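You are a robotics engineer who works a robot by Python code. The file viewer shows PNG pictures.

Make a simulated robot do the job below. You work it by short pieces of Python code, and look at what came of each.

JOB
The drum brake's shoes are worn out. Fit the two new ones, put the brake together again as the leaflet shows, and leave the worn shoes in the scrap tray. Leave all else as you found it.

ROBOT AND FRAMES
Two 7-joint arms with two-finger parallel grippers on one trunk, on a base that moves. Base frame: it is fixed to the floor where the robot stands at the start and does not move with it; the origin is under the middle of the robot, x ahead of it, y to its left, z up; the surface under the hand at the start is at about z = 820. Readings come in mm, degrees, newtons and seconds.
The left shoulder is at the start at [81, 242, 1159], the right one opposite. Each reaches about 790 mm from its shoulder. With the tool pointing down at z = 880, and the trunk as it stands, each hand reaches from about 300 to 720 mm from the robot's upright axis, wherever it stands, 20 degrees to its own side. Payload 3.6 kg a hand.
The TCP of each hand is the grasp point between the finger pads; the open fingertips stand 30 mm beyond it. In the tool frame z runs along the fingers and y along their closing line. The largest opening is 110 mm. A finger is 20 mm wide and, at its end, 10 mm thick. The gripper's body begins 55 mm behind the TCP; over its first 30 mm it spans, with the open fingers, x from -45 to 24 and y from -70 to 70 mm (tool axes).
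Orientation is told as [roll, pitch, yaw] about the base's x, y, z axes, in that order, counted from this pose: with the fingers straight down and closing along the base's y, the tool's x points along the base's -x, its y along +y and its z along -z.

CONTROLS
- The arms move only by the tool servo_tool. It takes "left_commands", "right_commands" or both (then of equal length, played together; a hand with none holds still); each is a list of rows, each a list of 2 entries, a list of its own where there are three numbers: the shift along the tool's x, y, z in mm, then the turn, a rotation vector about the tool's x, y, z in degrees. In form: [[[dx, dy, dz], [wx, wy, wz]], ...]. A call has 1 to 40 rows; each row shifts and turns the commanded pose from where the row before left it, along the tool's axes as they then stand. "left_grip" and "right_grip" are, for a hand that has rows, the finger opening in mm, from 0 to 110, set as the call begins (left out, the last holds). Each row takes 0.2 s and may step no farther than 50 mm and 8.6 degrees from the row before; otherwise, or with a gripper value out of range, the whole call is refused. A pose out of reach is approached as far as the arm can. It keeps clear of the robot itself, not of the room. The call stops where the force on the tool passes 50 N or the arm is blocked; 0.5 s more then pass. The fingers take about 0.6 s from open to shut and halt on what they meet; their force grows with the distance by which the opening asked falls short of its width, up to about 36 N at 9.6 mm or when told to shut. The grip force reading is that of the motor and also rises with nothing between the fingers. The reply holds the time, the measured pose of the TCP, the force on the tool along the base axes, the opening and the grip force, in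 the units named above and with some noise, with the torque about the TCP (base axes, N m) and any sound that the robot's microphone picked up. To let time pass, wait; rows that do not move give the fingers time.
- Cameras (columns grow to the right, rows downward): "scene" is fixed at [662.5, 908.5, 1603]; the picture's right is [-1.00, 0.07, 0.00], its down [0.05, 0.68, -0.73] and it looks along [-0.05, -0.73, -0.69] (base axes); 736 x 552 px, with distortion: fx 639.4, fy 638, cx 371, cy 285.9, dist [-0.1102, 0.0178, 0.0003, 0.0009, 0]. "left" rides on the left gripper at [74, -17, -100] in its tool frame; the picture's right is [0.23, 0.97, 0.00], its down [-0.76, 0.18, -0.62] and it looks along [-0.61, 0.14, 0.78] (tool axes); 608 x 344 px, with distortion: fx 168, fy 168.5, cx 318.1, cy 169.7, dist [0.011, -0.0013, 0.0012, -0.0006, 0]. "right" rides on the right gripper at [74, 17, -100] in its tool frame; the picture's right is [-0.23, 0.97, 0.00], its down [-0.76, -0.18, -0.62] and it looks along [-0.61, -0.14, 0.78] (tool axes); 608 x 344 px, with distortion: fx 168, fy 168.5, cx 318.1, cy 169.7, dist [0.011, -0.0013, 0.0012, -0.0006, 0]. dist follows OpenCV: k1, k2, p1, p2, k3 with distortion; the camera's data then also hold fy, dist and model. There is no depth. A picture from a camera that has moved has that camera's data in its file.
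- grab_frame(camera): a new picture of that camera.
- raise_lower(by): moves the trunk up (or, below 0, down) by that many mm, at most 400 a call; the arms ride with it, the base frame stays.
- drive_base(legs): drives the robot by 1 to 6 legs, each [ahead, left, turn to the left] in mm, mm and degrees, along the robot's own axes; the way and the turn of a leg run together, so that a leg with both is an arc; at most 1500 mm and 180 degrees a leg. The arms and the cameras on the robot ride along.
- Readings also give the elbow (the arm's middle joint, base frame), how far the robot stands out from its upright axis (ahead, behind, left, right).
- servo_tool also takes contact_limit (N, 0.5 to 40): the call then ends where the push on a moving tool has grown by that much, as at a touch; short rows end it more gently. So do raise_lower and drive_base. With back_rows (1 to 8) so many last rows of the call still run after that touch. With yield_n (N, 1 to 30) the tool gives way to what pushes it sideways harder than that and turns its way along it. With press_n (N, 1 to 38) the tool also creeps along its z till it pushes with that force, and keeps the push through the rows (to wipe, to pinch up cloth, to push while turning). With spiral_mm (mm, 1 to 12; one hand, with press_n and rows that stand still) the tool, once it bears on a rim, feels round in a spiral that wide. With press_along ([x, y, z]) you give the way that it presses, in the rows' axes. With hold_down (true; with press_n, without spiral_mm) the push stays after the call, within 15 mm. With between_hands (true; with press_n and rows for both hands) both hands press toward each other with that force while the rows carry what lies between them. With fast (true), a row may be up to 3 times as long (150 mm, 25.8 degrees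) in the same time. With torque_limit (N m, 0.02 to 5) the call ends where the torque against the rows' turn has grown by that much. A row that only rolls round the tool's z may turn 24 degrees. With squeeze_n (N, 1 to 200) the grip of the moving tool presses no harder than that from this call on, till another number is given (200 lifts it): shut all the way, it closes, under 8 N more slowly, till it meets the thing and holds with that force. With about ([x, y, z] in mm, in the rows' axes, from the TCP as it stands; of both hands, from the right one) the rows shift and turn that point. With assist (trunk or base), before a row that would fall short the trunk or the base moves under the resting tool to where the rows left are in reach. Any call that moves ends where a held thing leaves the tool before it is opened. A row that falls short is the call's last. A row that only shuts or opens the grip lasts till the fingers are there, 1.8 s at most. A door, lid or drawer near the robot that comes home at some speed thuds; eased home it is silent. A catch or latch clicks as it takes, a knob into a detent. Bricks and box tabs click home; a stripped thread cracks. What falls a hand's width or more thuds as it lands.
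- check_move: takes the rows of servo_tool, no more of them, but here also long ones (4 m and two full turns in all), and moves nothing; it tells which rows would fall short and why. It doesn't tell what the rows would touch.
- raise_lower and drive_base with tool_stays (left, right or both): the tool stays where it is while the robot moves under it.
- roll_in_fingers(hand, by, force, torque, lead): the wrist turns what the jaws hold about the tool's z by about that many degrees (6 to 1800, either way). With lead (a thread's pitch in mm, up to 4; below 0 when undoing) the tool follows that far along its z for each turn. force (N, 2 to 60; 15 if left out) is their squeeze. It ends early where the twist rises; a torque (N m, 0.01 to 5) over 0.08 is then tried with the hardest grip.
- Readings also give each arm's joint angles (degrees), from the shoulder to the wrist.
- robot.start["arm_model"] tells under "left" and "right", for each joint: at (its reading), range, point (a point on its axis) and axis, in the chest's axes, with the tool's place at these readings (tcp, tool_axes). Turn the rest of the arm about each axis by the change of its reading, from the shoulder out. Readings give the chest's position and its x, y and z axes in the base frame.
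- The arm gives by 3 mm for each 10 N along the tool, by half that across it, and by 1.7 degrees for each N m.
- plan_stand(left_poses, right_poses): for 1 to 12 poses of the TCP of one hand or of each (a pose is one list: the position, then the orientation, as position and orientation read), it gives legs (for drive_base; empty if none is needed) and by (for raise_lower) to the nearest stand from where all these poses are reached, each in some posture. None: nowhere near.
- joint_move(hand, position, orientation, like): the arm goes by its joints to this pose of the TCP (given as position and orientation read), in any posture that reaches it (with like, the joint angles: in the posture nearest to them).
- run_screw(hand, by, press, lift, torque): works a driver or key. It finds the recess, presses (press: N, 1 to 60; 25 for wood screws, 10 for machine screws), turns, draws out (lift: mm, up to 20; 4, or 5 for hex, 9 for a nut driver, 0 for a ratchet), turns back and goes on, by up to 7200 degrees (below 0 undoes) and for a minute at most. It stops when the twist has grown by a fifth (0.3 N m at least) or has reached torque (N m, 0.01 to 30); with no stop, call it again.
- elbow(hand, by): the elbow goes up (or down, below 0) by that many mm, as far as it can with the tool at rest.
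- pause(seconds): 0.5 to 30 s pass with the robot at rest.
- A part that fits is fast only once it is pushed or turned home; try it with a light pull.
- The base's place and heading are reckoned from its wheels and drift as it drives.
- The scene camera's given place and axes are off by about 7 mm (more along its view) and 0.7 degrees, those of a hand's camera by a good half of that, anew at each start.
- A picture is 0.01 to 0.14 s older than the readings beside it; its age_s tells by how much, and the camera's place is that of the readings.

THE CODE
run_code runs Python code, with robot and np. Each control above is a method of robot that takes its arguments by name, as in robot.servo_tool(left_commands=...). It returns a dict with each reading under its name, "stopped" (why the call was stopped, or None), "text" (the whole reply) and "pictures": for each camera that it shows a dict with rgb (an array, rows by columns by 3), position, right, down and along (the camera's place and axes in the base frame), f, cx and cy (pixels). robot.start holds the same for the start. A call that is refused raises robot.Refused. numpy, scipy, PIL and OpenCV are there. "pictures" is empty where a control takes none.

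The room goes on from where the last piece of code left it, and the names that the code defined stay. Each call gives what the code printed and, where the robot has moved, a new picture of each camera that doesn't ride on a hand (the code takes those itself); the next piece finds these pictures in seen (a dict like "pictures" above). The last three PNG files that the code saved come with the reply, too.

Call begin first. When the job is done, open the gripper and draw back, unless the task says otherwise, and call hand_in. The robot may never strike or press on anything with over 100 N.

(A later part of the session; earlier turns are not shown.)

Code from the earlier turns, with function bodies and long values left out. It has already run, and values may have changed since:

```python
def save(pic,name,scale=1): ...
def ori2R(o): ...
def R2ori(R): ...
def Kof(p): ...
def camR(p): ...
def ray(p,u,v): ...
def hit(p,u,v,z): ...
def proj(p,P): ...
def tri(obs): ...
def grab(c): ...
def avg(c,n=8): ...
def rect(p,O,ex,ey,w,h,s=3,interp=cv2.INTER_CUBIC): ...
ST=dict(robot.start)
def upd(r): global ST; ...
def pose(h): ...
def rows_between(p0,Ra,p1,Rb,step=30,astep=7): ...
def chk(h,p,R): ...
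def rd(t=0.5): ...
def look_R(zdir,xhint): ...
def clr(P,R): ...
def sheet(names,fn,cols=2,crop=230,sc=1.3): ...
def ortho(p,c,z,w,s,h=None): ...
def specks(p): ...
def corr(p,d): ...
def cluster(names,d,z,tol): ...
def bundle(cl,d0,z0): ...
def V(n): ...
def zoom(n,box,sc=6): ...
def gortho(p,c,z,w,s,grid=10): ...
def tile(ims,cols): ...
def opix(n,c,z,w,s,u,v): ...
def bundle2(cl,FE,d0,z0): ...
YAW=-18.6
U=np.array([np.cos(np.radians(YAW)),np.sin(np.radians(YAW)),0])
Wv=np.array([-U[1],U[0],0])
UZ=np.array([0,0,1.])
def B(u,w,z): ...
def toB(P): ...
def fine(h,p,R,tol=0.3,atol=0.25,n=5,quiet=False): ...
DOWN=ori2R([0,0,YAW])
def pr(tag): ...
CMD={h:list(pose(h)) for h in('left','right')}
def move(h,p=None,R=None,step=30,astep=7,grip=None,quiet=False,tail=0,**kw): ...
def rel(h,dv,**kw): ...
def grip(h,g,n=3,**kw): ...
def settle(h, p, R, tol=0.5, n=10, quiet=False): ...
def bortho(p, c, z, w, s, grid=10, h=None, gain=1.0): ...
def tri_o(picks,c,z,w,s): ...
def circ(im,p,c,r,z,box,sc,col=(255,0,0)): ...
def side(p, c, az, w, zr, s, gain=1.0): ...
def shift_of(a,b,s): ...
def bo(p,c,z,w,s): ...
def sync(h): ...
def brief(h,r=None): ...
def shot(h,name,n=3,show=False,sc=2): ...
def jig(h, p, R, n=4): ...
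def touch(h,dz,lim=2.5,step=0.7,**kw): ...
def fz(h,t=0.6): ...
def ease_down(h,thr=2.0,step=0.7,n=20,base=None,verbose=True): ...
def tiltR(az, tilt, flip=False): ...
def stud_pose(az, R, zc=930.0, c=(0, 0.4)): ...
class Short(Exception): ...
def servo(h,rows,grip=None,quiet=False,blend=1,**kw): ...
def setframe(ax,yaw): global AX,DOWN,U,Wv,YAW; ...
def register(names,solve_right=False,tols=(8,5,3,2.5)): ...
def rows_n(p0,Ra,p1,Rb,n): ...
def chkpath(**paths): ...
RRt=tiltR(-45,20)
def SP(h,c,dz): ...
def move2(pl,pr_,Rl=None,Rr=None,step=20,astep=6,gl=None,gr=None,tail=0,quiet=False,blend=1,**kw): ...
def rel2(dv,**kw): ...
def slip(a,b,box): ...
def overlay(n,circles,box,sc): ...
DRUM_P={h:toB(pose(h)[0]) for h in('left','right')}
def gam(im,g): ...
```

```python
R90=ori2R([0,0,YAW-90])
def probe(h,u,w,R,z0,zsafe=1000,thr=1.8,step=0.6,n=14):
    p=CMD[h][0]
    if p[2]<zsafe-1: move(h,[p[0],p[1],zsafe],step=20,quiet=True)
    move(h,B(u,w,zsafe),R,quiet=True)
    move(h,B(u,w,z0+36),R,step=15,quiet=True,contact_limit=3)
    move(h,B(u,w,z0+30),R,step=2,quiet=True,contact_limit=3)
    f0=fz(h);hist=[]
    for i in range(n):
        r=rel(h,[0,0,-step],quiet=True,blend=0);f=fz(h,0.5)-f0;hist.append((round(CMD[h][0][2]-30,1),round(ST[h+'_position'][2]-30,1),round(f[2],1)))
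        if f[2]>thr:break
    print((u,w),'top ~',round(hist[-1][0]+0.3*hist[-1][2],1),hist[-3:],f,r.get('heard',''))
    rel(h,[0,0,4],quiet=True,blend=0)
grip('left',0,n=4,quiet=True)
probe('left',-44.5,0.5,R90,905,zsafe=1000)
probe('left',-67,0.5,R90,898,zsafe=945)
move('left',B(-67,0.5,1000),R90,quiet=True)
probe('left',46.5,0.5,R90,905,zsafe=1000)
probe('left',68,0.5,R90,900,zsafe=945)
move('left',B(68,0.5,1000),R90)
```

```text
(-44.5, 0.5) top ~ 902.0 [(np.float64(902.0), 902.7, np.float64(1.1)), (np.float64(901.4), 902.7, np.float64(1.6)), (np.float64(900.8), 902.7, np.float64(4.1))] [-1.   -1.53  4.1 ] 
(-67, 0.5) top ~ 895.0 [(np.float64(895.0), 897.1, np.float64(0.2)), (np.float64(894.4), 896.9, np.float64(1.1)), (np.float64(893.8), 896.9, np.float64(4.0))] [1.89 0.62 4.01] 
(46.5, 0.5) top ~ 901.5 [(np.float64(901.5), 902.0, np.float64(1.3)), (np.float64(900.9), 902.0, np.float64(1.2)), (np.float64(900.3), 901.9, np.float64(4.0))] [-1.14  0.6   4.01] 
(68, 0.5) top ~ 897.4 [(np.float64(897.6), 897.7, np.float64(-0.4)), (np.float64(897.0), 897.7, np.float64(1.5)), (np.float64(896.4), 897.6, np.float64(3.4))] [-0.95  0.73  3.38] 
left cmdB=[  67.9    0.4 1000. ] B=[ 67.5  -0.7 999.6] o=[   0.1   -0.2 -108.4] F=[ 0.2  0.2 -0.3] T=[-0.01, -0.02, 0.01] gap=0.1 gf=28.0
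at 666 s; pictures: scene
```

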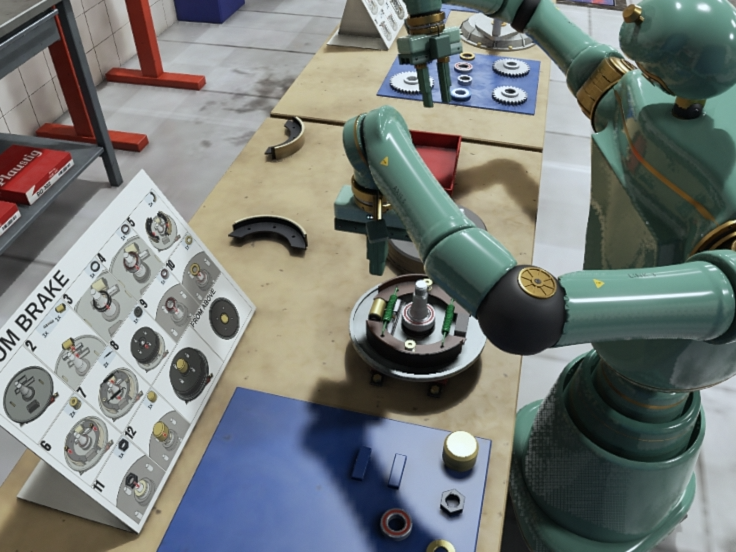

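```python
def spring_pose(u,ztip): return B(u,42.5,ztip+30)
move('left',B(68,42.5,1000),R90,quiet=True)
move('left',B(-44.6,42.5,1000),R90,grip=7,tail=2,quiet=True)
move('left',spring_pose(-44.6,915),R90,step=15,quiet=True)
jig('left',spring_pose(-44.6,910),R90,4)
shot('left','s1')
r=move('left',spring_pose(-44.6,890.0),R90,step=1.5,contact_limit=2.5,tail=1)
shot('left','s2')
save(np.hstack([gam(zoom(n,(260,70,380,190),6),1.4) for n in ('s1','s2')]),'o.png')
```

```text
left cmdB=[-44.6  42.6 940. ] B=[-44.5  43.4 940.4] o=[   0.3    0.2 -108.6] F=[-0.1 -0.5 -0.1] T=[0.01, -0.02, 0.0] gap=8.3 gf=0.0
left cmdB=[-44.5  42.6 920.1] B=[-43.6  43.3 920.9] o=[  -0.2    0.1 -108.5] F=[ 0.6 -0.4 -0.2] T=[-0.01, -0.02, -0.03] gap=8.3 gf=0.1
at 675 s; pictures: scene, o.png
```

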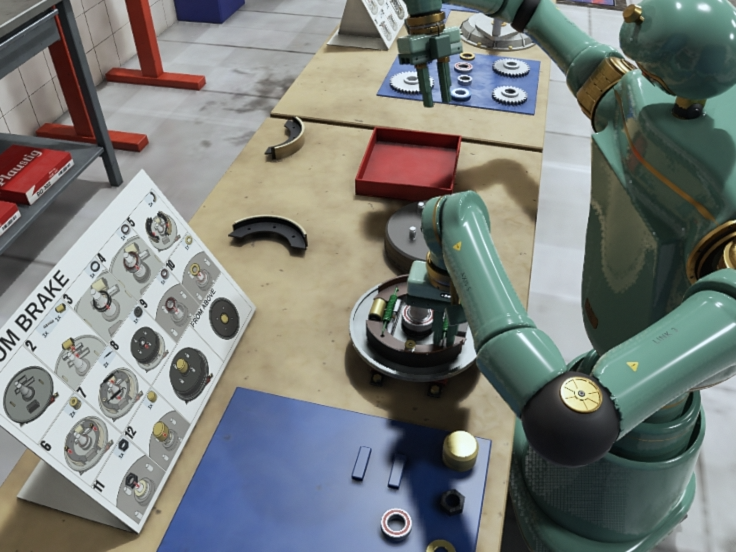

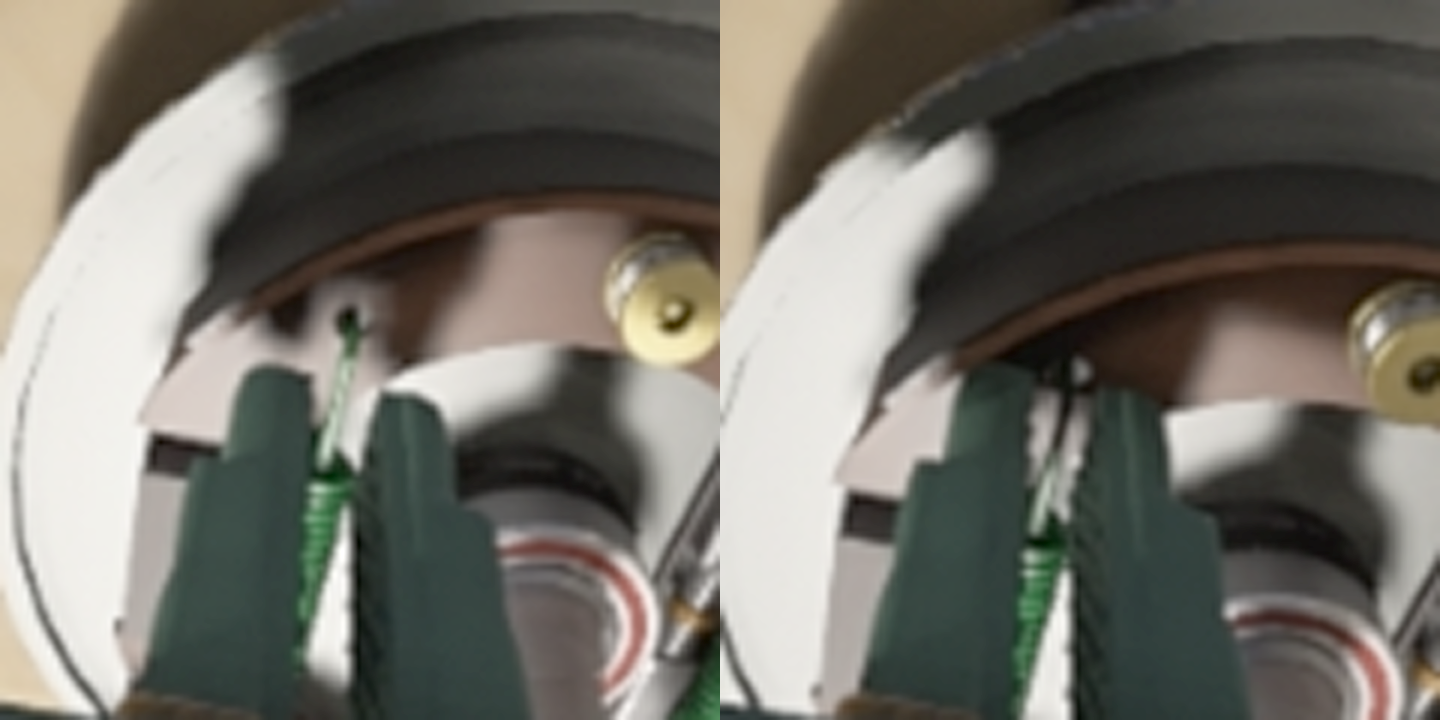

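```python
grip('left',0,n=5)
shot('left','s3')
for i in range(6):
    r=rel('left',[0,0,1.0],blend=0,tail=2)
    if r['stopped'] or ST['left_ft_force'][2]<-10:break
shot('left','s4')
save(np.hstack([gam(zoom(n,(260,80,380,200),6),1.4) for n in ('s3','s4')]),'o.png')
S=avg('scene',4);save(gam(zoom(S,(340,250,500,390),6),1.3),'o2.png')
```

```text
left cmdB=[-44.5  42.6 920.1] B=[-43.4  43.1 920.7] o=[  -0.1    0.  -108.5] F=[ 2.4 -0.4  1.1] T=[-0.02, -0.08, 0.05] gap=1.2 gf=36.0 |left_mean force: [2.02, -0.31, 0.98]
left cmdB=[-44.5  42.6 921.1] B=[-43.4  43.1 920.8] o=[  -0.2    0.1 -108.5] F=[ 2.3  1.4 -1.6] T=[0.02, -0.09, 0.0] gap=1.2 gf=36.2 |left_mean force: [1.57, -0.83, -1.16]
left cmdB=[-44.5  42.6 922.1] B=[-43.4  43.1 920.8] o=[  -0.2    0.2 -108.5] F=[ 2.6 -0.6 -3.4] T=[0.04, -0.08, 0.02] gap=1.2 gf=36.3 |left_mean force: [1.34, -0.13, -4.4]
left cmdB=[-44.5  42.6 923.1] B=[-43.3  43.  920.9] o=[  -0.3    0.2 -108.5] F=[ 0.7  0.5 -7.5] T=[0.05, -0.07, 0.0] gap=1.2 gf=35.5 |left_mean force: [1.3, -0.37, -7.69]
left cmdB=[-44.5  42.6 924.1] B=[-43.1  42.5 924.6] o=[  -0.3    0.1 -108.5] F=[ 1.3  0.4 -0.1] T=[0.0, 0.04, 0.03] gap=1.2 gf=36.5 |left_mean force: [-0.18, -0.32, -1.02] |heard: pop
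left cmdB=[-44.5  42.6 925.1] B=[-44.3  42.  925.5] o=[  -0.3    0.1 -108.5] F=[0.3 0.7 0. ] T=[0.04, -0.02, 0.0] gap=1.2 gf=36.1 |left_mean force: [-0.11, -0.23, -0.02]
left cmdB=[-44.5  42.6 926.1] B=[-43.8  43.  926.1] o=[  -0.3    0.1 -108.5] F=[0.3 0.1 0.1] T=[0.03, 0.01, -0.04] gap=1.2 gf=36.0 |left_mean force: [0.44, 0.13, -0.49]
at 682 s; pictures: scene, o.png, o2.png
```

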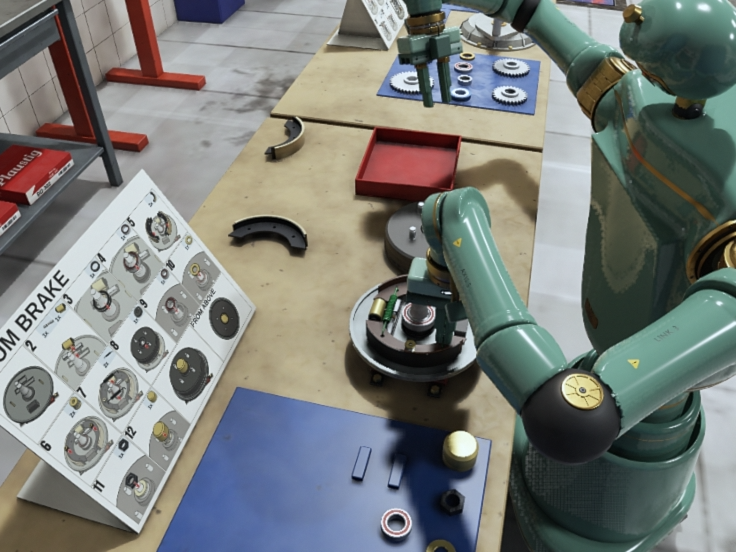

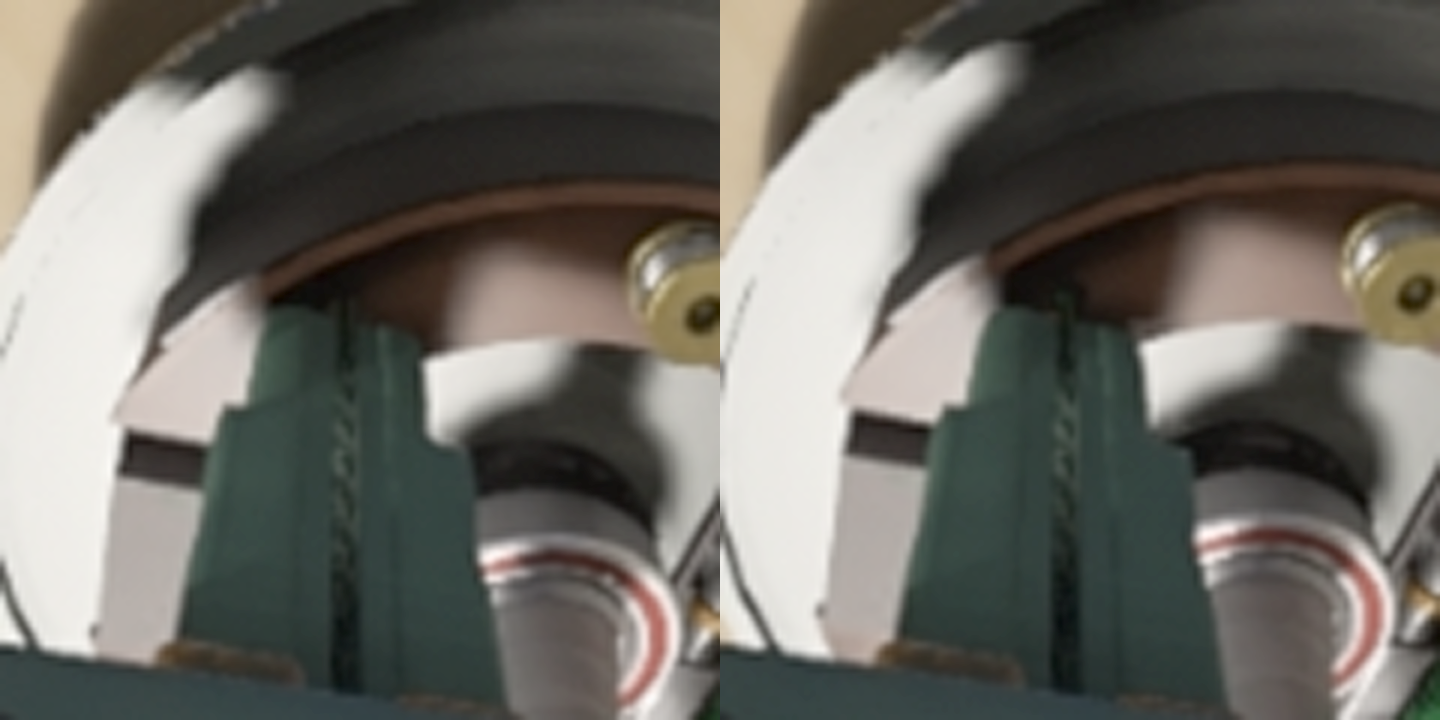

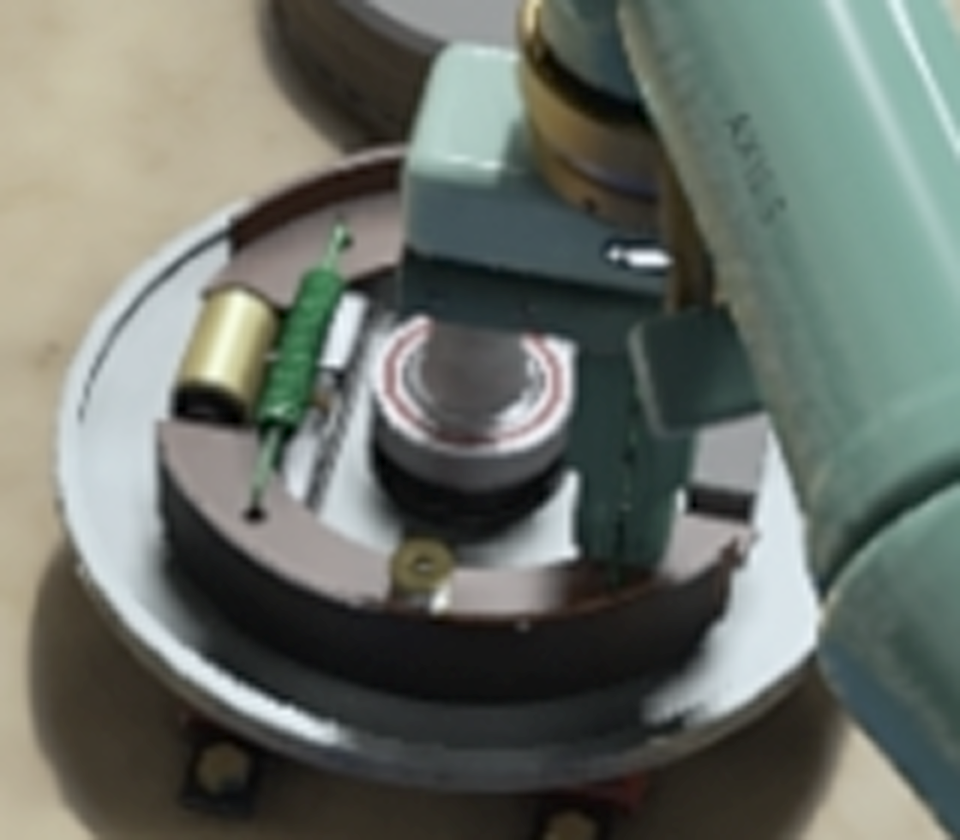

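```python
r=rel('left',[0,0,24],step=2,contact_limit=4)
ROBS=tiltR(-70,30)
chk('right',B(20,-140,985),ROBS)
move('right',B(30,-200,1020),ROBS,grip=90,quiet=True)
move('right',B(10,-130,975),ROBS,step=15,contact_limit=5)
shot('right','s5',show=True)
print(toB(V('s5')['position']))
```

```text
left cmdB=[-44.5  42.5 950.1] B=[-44.5  42.3 950.3] o=[  -0.3    0.1 -108.5] F=[-0.8 -1.  -0.5] T=[-0.01, 0.0, -0.03] gap=1.2 gf=36.5
every row is in reach
right cmdB=[   9.9 -130.1  974.8] B=[   9.6 -130.6  974.3] o=[ -0.3 -30.2  91.7] F=[ 0.7 -1.3  0.1] T=[-0.02, 0.03, 0.02] gap=89.9 gf=0.0
[  35.14 -243.39 1027.04]
at 691 s; pictures: scene, s5.png
```

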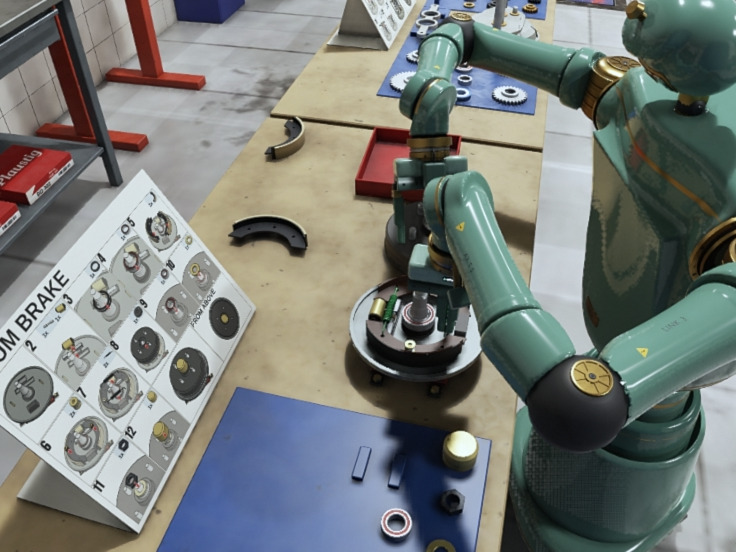

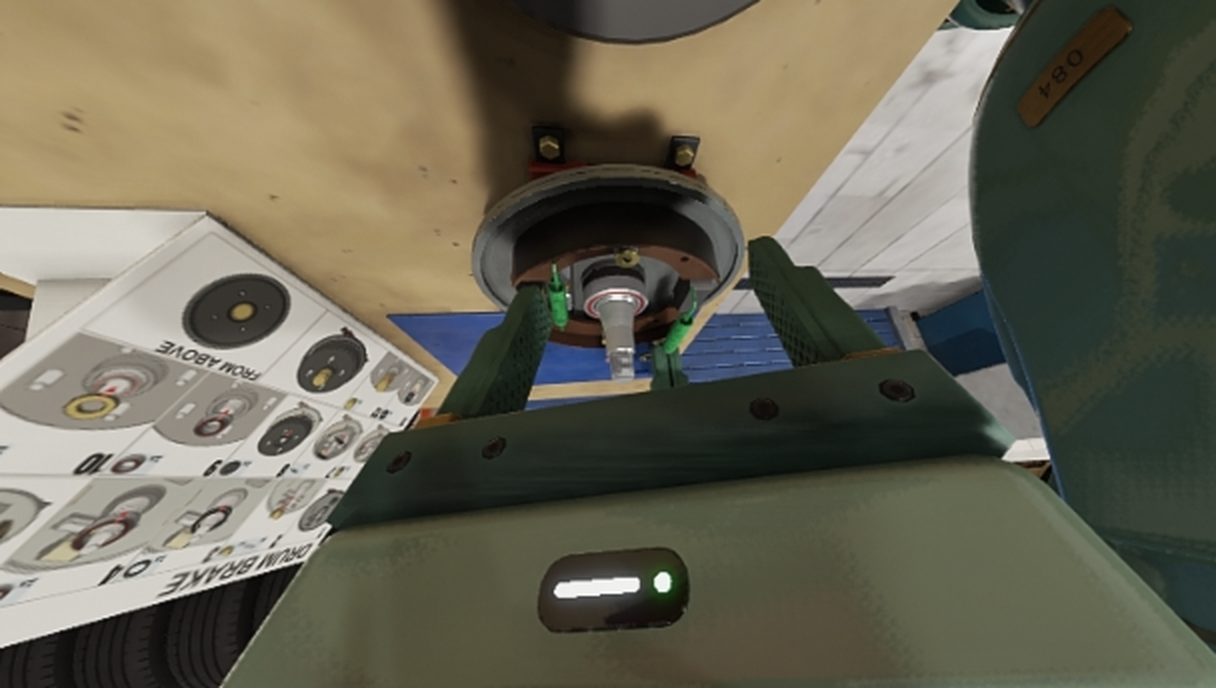

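```python
move('right',B(30,-260,1040),ROBS,quiet=True)
move('left',B(-44.5,42.5,1010),R90,step=15,quiet=True)
move('left',B(-19,274,1000),R90,step=20,quiet=True)
move('left',B(-19,274,885),R90,step=15,quiet=True)
jig('left',B(-19.3,274,880),R90,4)
S=avg('scene',4);a=gam(zoom(S,(320,400,480,540),5),1.3)
move('left',B(-19.3,274,865),R90,step=1.5,contact_limit=2.5)
ease_down('left',thr=0.9,step=0.6,n=14)
S=avg('scene',4);save(np.hstack([a,gam(zoom(S,(320,400,480,540),5),1.3)]),'o2.png')
```

```text
left cmdB=[-19.3 274.  880.1] B=[-19.2 273.8 881.2] o=[   0.1    0.  -108.7] F=[ 0.1 -0.4  0.1] T=[0.01, -0.01, -0.01] gap=1.2 gf=35.8
left cmdB=[-19.3 274.1 865.1] B=[-19.7 274.9 865.7] o=[   0.2    0.  -108.7] F=[-1.3 -1.   1.6] T=[-0.11, 0.04, -0.01] gap=1.2 gf=36.2
   864.5 865.6 [1.23 0.38 3.92]
at 705 s; pictures: scene, o2.png
```

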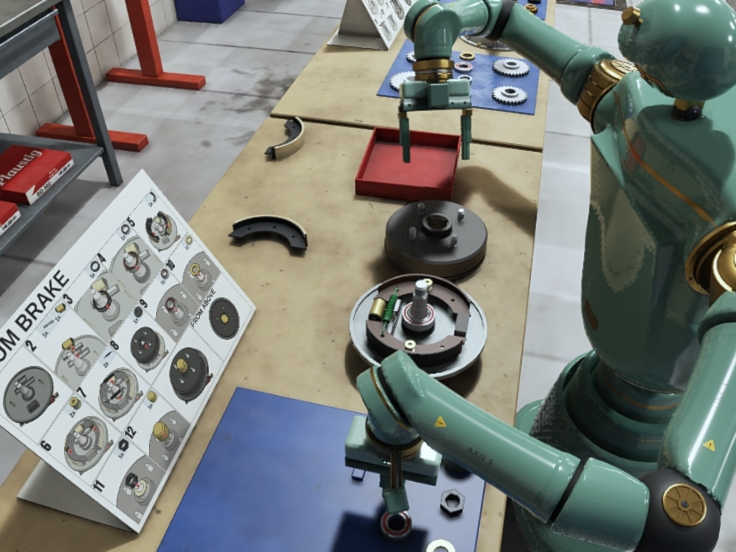

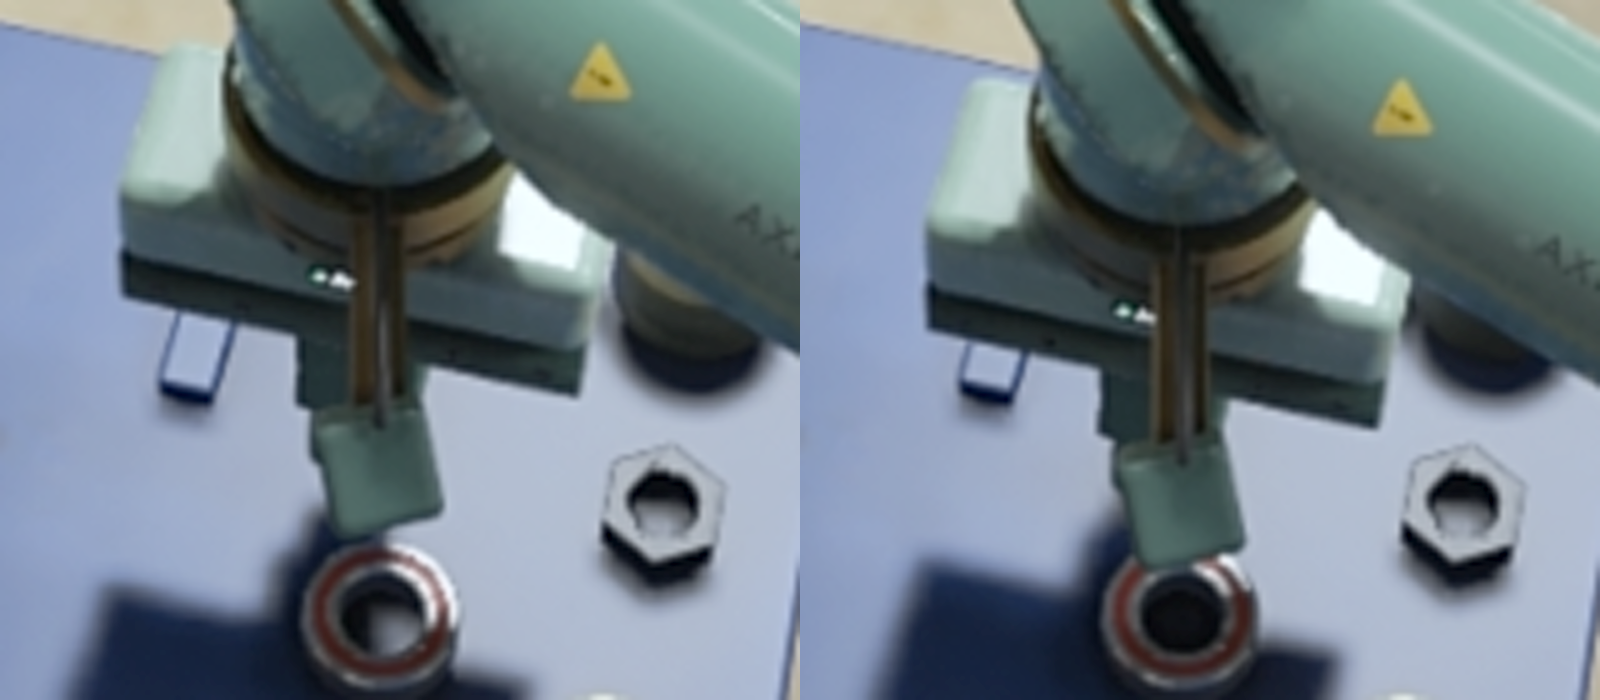

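```python
def ft(h,n=8):
    F=[];T=[]
    for i in range(n):
        r=rd(0.5);F.append(r[h+'_mean force']);T.append(r[h+'_torque'])
    F=np.mean(F,0);T=np.mean(T,0)*1000
    b=lambda v:np.array([v@U,v@Wv,v[2]])
    return b(F),b(T)
F,T=ft('left');print(F,T,'lever w',(T[0]+(-30)*F[1])/F[2])
save(tile([bortho(V(n),(5,235),z,90,5,gain=1.5) for z in (830,835) for n in ['e4','h3','h4']],3),'o.png')
```

```text
[0.13 0.23 3.81] [-44.67  -0.48   5.  ] lever w -13.581405300602865
at 709 s; pictures: scene, o.png
```

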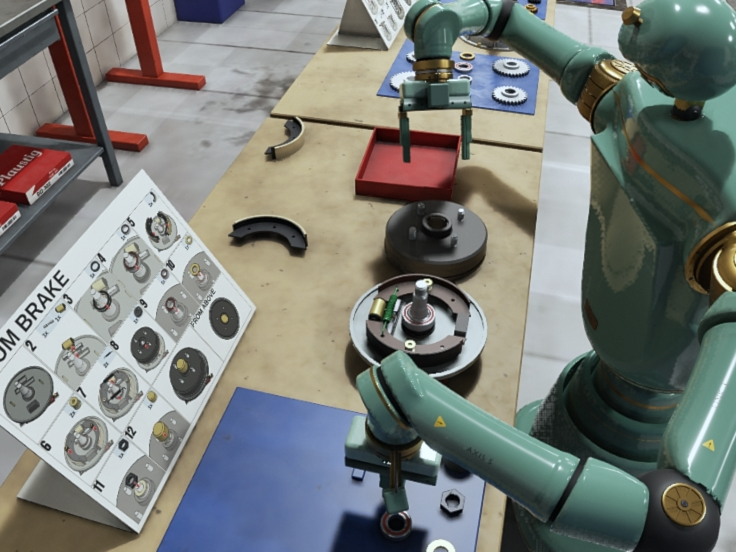

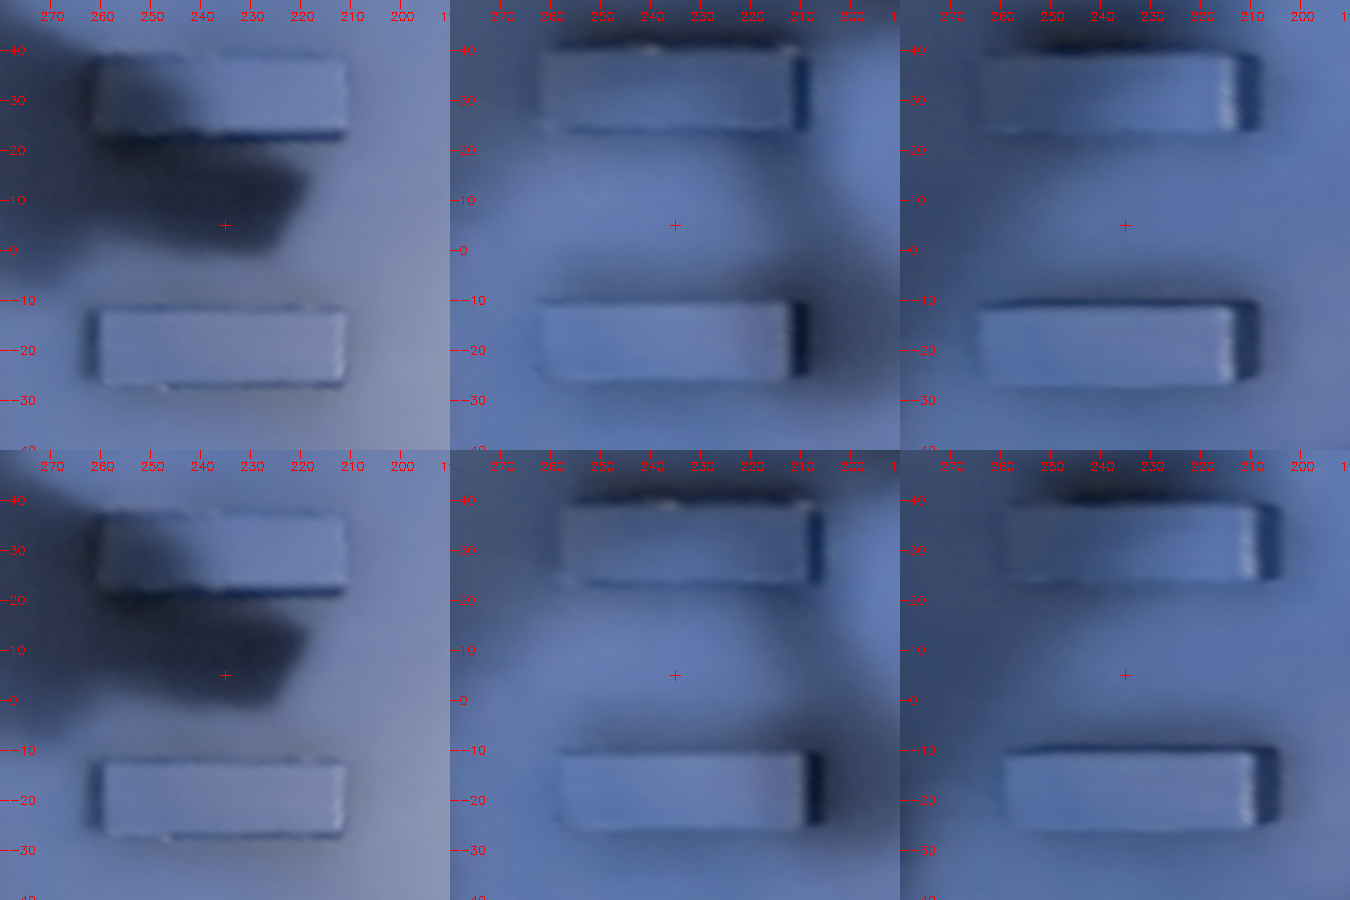

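```python
rel('left',[0,0,0.9],blend=0,tail=2)
grip('left',8,n=4)
shot('left','s6')
rel('left',[0,0,25],step=3,quiet=True)
shot('left','s7')
move('left',B(-19,274,930),R90,grip=70,quiet=True)
move('left',B(-19,215,915),R90,quiet=True);shot('left','s8')
move('left',B(-19,215,1000),R90,quiet=True)
move('left',B(-20,232,1000),DOWN,quiet=True)
move('left',B(-5,232,905),ori2R([0,-25,YAW]),step=15);shot('left','s9')
print(toB(V('s9')['position']))
save(np.vstack([bortho(V('s8'),(-19,232),839,150,8,h=60,gain=1.4),side(V('s9'),(-19,232),-90,150,(815,865),8,1.4)]),'o.png')
```

```text
left cmdB=[-19.3 274.1 865.4] B=[-19.6 274.8 865.6] o=[   0.1    0.  -108.7] F=[-1.   0.3  1.1] T=[-0.02, 0.05, 0.0] gap=1.2 gf=36.4 |left_mean force: [-1.16, 0.07, 1.55]
left cmdB=[-19.3 274.1 865.4] B=[-20.6 274.8 865.6] o=[   0.1    0.  -108.7] F=[ 0.2 -1.2 -0.5] T=[-0.02, 0.04, 0.01] gap=9.0 gf=0.0 |left_mean force: [-0.17, -0.04, 0.25]
left cmdB=[ -4.9 231.9 905.1] B=[ -3.9 231.5 905.6] o=[ -0.4 -25.2 -18.2] F=[ 0.3 -0.5  0.3] T=[-0.04, 0.0, -0.02] gap=70.2 gf=0.1
[-116.18  217.47  968.97]
at 723 s; pictures: scene, o.png
```

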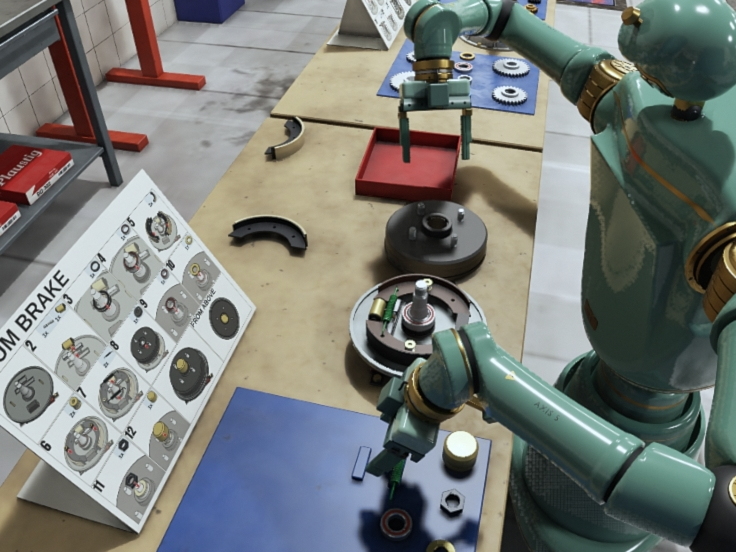

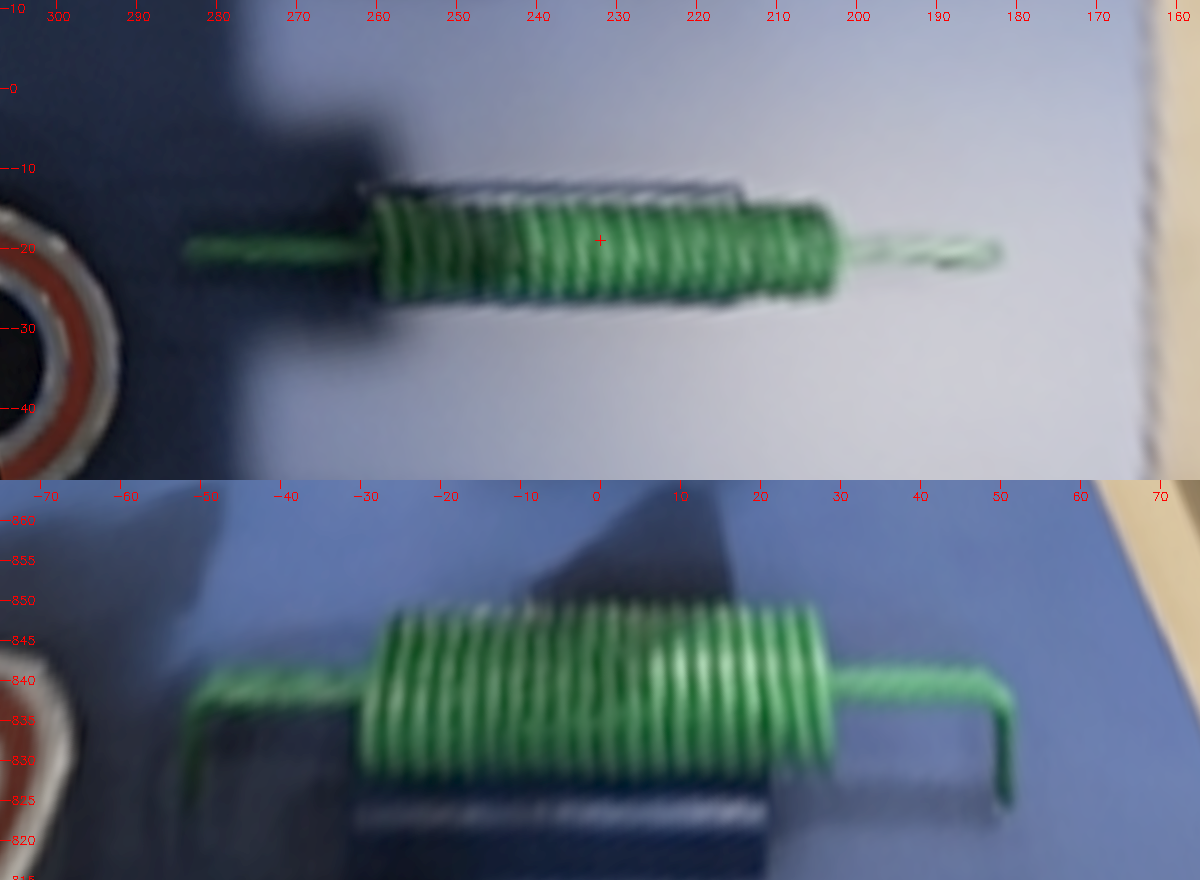

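```python
move('left',B(-5,232,1000),DOWN,quiet=True)
move('left',B(46.3,100,1000),R90,grip=7,quiet=True)
move('left',B(46.3,42.5,1000),R90,quiet=True)
move('left',spring_pose(46.3,915),R90,step=15,quiet=True)
jig('left',spring_pose(46.3,910),R90,4)
shot('left','s10')
r=move('left',spring_pose(46.3,890.0),R90,step=1.5,contact_limit=2.5,tail=1)
shot('left','s11')
save(np.hstack([gam(zoom(n,(260,70,380,190),6),1.4) for n in ('s10','s11')]),'o.png')
if not r['stopped']:
    grip('left',0,n=5)
    for i in range(6):
        r=rel('left',[0,0,1.0],blend=0,tail=2)
        if r['stopped'] or ST['left_ft_force'][2]<-14:break
```

```text
left cmdB=[ 46.2  42.4 940.1] B=[ 45.2  41.4 940.9] o=[   0.1    0.  -108.5] F=[ 0.1 -0.2  0.5] T=[-0.02, 0.01, 0.03] gap=6.9 gf=0.0
left cmdB=[ 46.2  42.6 920.1] B=[ 45.4  43.1 921.6] o=[   0.1    0.  -108.5] F=[0.4 0.  0.1] T=[-0.02, 0.01, 0.0] gap=6.9 gf=0.1
left cmdB=[ 46.2  42.6 920.1] B=[ 47.1  42.5 920.8] o=[   0.2    0.  -108.6] F=[ 2.  -0.7  1.6] T=[-0.05, -0.05, -0.04] gap=1.3 gf=36.2 |left_mean force: [2.1, -0.52, 0.94]
left cmdB=[ 46.2  42.6 921.1] B=[ 47.1  42.5 920.8] o=[   0.2    0.  -108.6] F=[ 4.8 -0.3  0.8] T=[-0.07, -0.13, -0.07] gap=1.3 gf=36.0 |left_mean force: [4.31, -0.62, -0.86]
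left cmdB=[ 46.2  42.6 922.1] B=[ 47.1  42.4 920.9] o=[   0.2    0.1 -108.6] F=[ 5.2 -1.4 -2.1] T=[-0.01, -0.12, -0.07] gap=1.3 gf=36.0 |left_mean force: [4.67, -1.47, -2.37]
left cmdB=[ 46.2  42.6 923.1] B=[ 47.1  42.4 920.9] o=[   0.2    0.1 -108.6] F=[ 5.5 -0.9 -5.2] T=[0.0, -0.15, -0.01] gap=1.3 gf=35.8 |left_mean force: [3.97, -1.44, -4.33]
left cmdB=[ 46.2  42.6 924.1] B=[ 47.6  43.2 925. ] o=[   0.     0.  -108.5] F=[-0.4  0.   0.3] T=[0.0, 0.0, 0.01] gap=1.3 gf=35.9 |left_mean force: [0.0, 0.09, -0.45] |heard: pop
left cmdB=[ 46.2  42.6 925.1] B=[ 47.4  43.  925.2] o=[   0.     0.  -108.5] F=[-0.8 -0.3 -0.5] T=[0.04, -0.01, 0.01] gap=1.3 gf=36.1 |left_mean force: [-0.07, 0.06, -0.27]
left cmdB=[ 46.2  42.6 926.1] B=[ 45.2  42.8 926.3] o=[   0.     0.  -108.5] F=[-0.3  0.3  0. ] T=[0.05, -0.02, 0.0] gap=1.3 gf=36.3 |left_mean force: [-0.05, -0.24, 0.05]
at 742 s; pictures: scene, o.png
```

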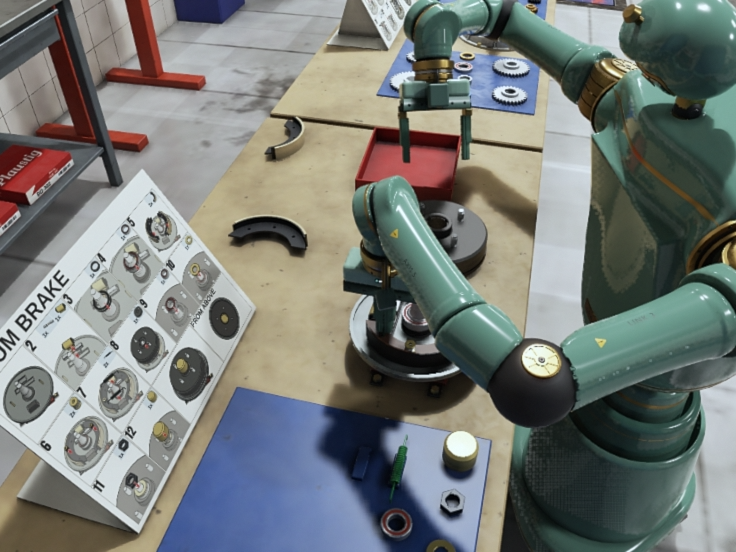

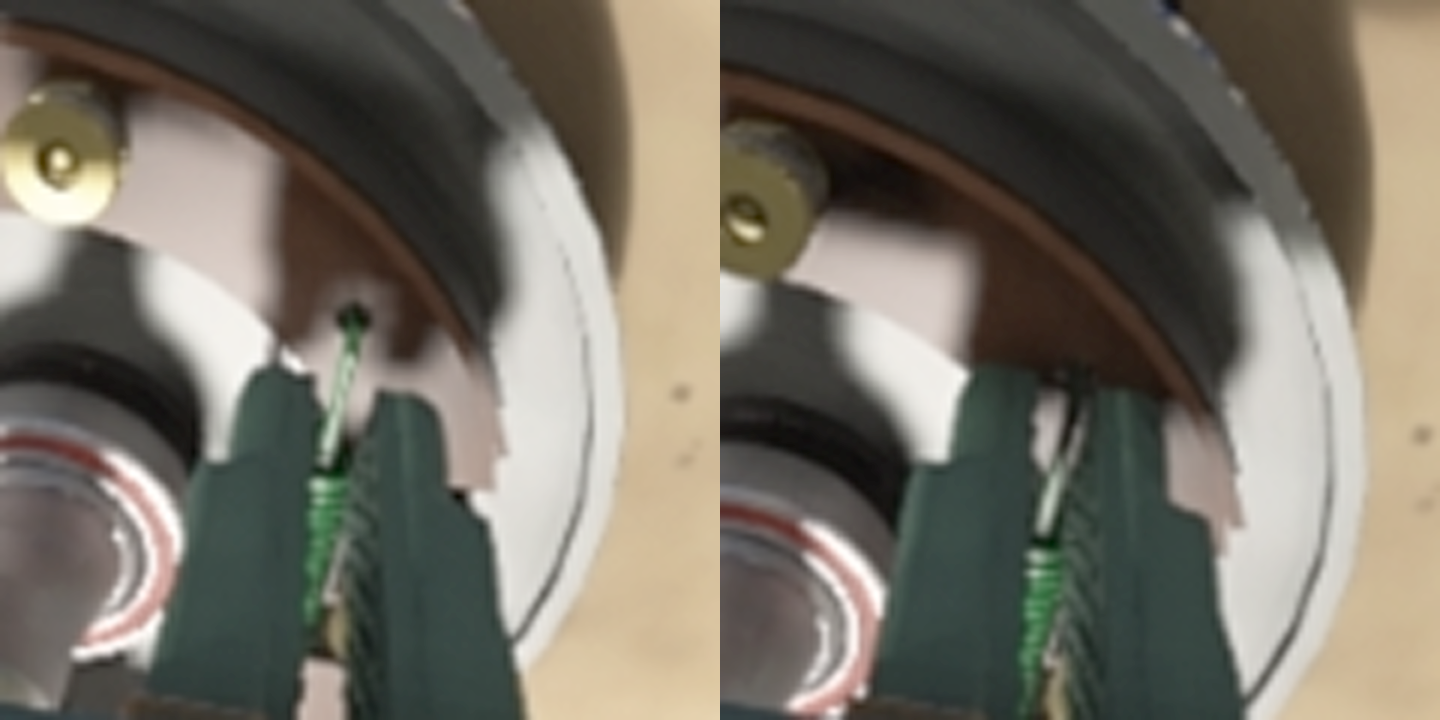

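```python
r=rel('left',[0,0,24],step=2,contact_limit=4)
assert not r['stopped']
move('left',B(46.3,42.5,1010),R90,step=15,quiet=True)
move('left',B(31.5,275,1000),R90,step=20,quiet=True)
move('left',B(31.5,275,885),R90,step=15,quiet=True)
jig('left',B(31.5,275,880),R90,4)
move('left',B(31.5,275,868),R90,step=1.5,contact_limit=2.5)
ease_down('left',thr=1.5,step=0.6,n=14)
F,T=ft('left',4);print(F,T)
grip('left',8,n=4)
rel('left',[0,0,25],step=3,quiet=True)
move('left',B(20,274,930),R90,grip=70,quiet=True)
move('left',B(10,215,925),R90,quiet=True);shot('left','s12')
save(bortho(V('s12'),(5,232),839,150,8,h=100,gain=1.4),'o.png')
```

```text
left cmdB=[ 46.2  42.6 950.3] B=[ 46.3  42.5 951.4] o=[   0.     0.  -108.5] F=[ 0.3 -0.8  0.5] T=[-0.01, 0.02, -0.05] gap=1.3 gf=35.8
left cmdB=[ 31.5 275.  880.2] B=[ 31.3 274.9 882. ] o=[   0.     0.  -108.5] F=[-0.9 -0.4 -0.8] T=[0.03, -0.03, -0.01] gap=1.3 gf=35.6
left cmdB=[ 31.6 275.1 867.9] B=[ 32.9 276.  867.5] o=[   0.     0.  -108.5] F=[ 0.5 -0.2 -0.8] T=[0.0, 0.04, 0.0] gap=1.3 gf=35.7
   867.3 867.8 [-0.05 -0.09 -0.29] 
   866.7 867.4 [ 0.33  0.15 -0.2 ] 
   866.1 867.4 [ 0.14 -0.19 -0.02] 
   865.5 866.4 [0.07 0.38 0.65] 
   864.9 866.4 [0.73 0.02 1.77] 
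[0.37 0.02 1.73] [ -3.91 -19.77  20.  ]
left cmdB=[ 31.6 275.1 864.9] B=[ 31.  275.4 866.3] o=[   0.     0.  -108.5] F=[ 0.5 -0.1 -0.3] T=[0.03, -0.04, 0.0] gap=8.7 gf=0.1 |left_mean force: [-0.15, 0.08, 0.15]
at 768 s; pictures: scene, o.png
```

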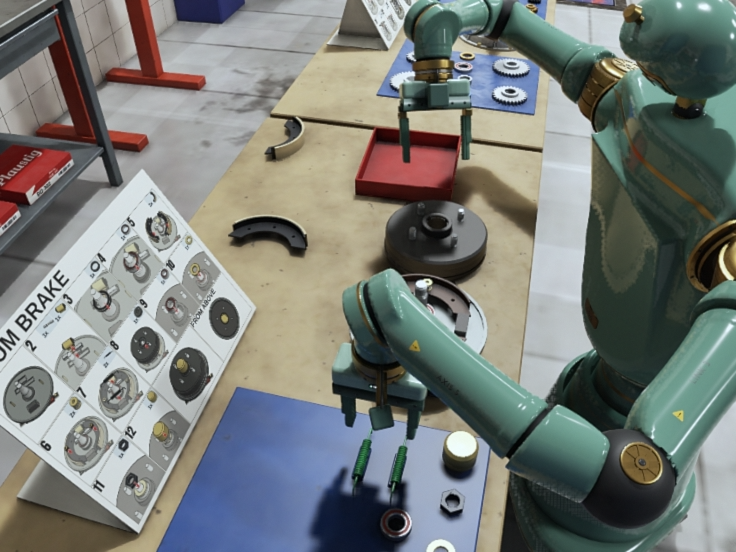

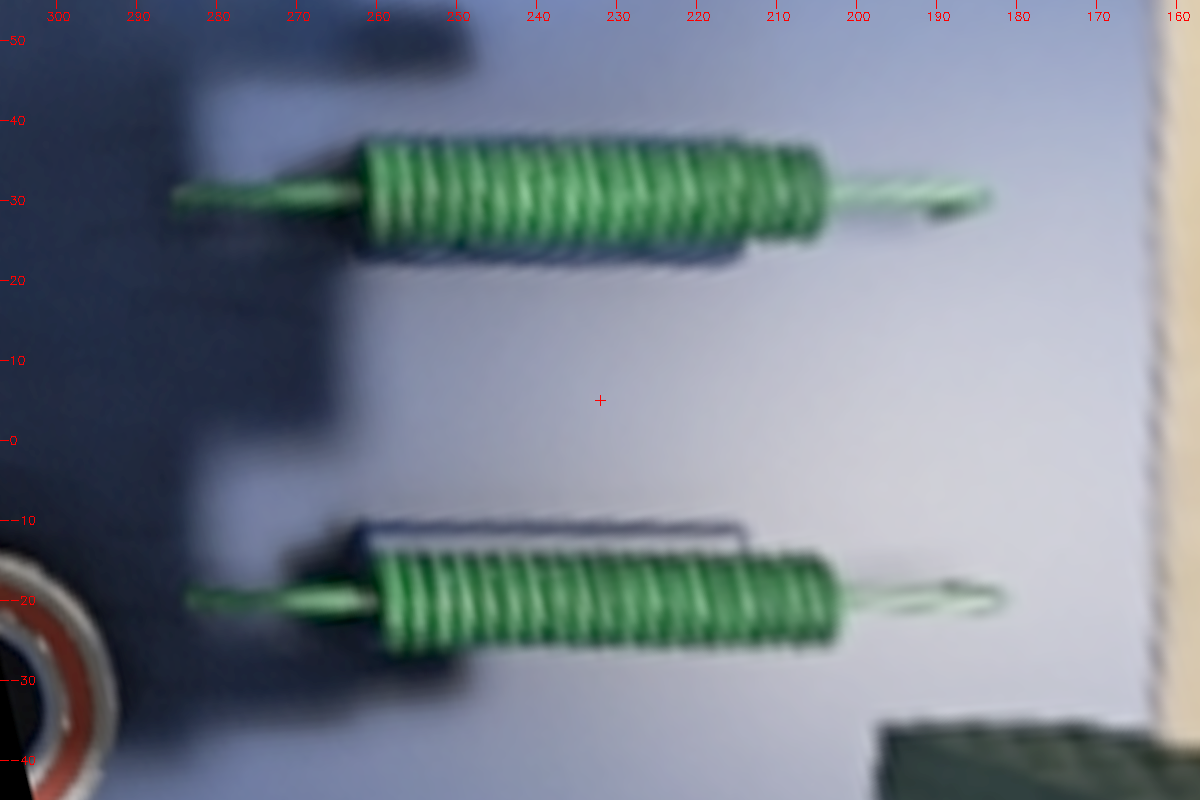

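```python
move('left',B(10,215,1000),R90,quiet=True)
move('left',B(1.2,65.4,1000),R90,grip=23,quiet=True)
move('left',B(1.2,65.4,945),R90,step=15,quiet=True)
jig('left',B(1.2,65.4,940),R90,4)
shot('left','k1')
r=move('left',B(1.2,65.4,920.5),R90,step=1.5,contact_limit=2.5,tail=1)
shot('left','k2')
if not r['stopped']:
    grip('left',0,n=5)
    shot('left','k3')
    for i in range(6):
        r=rel('left',[0,0,1.0],blend=0,tail=2)
        if r['stopped'] or ST['left_ft_force'][2]<-14:break
shot('left','k4')
save(np.hstack([gam(zoom(n,(270,70,370,190),5),1.4) for n in ('k1','k2','k4')]),'o.png')
```

```text
left cmdB=[  1.1  65.4 940. ] B=[  0.4  65.  940.5] o=[  -0.3    0.  -108.4] F=[0.5 0.4 0.6] T=[0.01, -0.02, 0.01] gap=22.9 gf=0.0
left cmdB=[  1.1  65.4 920.5] B=[  0.5  65.7 920.3] o=[   0.2    0.1 -108.4] F=[0.7 0.3 0. ] T=[-0.01, -0.02, 0.02] gap=22.9 gf=0.0
left cmdB=[  1.1  65.4 920.5] B=[  2.3  65.8 921.2] o=[   0.2    0.2 -108.4] F=[ 3.2 -1.3  0. ] T=[0.03, 0.0, -0.02] gap=14.9 gf=36.1 |left_mean force: [3.37, -1.06, 0.22]
left cmdB=[  1.1  65.4 921.5] B=[  2.4  66.  921.2] o=[   0.2    0.1 -108.4] F=[ 2.4 -3.1 -0.5] T=[-0.02, 0.02, 0.01] gap=14.9 gf=35.8 |left_mean force: [1.52, -2.7, -0.09]
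left cmdB=[  1.1  65.4 922.5] B=[  2.4  66.  921.2] o=[   0.1    0.1 -108.4] F=[ 2.6 -3.  -2.9] T=[-0.03, 0.0, -0.01] gap=14.9 gf=36.5 |left_mean force: [2.18, -2.95, -2.44]
left cmdB=[  1.1  65.4 923.5] B=[  2.4  66.  921.2] o=[   0.1    0.1 -108.4] F=[ 2.4 -4.1 -4.5] T=[-0.05, -0.02, -0.04] gap=14.9 gf=36.2 |left_mean force: [1.84, -3.24, -4.88]
left cmdB=[  1.1  65.4 924.5] B=[  2.4  66.  921.2] o=[   0.1    0.1 -108.4] F=[ 0.8 -3.7 -7.1] T=[-0.03, 0.0, -0.03] gap=14.9 gf=36.0 |left_mean force: [2.02, -3.4, -6.92]
left cmdB=[  1.1  65.4 925.5] B=[  2.4  66.  921.2] o=[   0.1    0.1 -108.4] F=[ 2.7 -4.  -9. ] T=[-0.09, -0.05, -0.05] gap=14.9 gf=36.5 |left_mean force: [2.11, -4.25, -9.17]
left cmdB=[  1.1  65.4 926.5] B=[  0.4  66.5 925.8] o=[   0.2    0.  -108.4] F=[ 2.4 -3.1 -0.6] T=[-0.06, -0.07, 0.0] gap=14.9 gf=36.3 |left_mean force: [3.1, -2.29, -1.16] |heard: pop
at 785 s; pictures: scene, o.png
```

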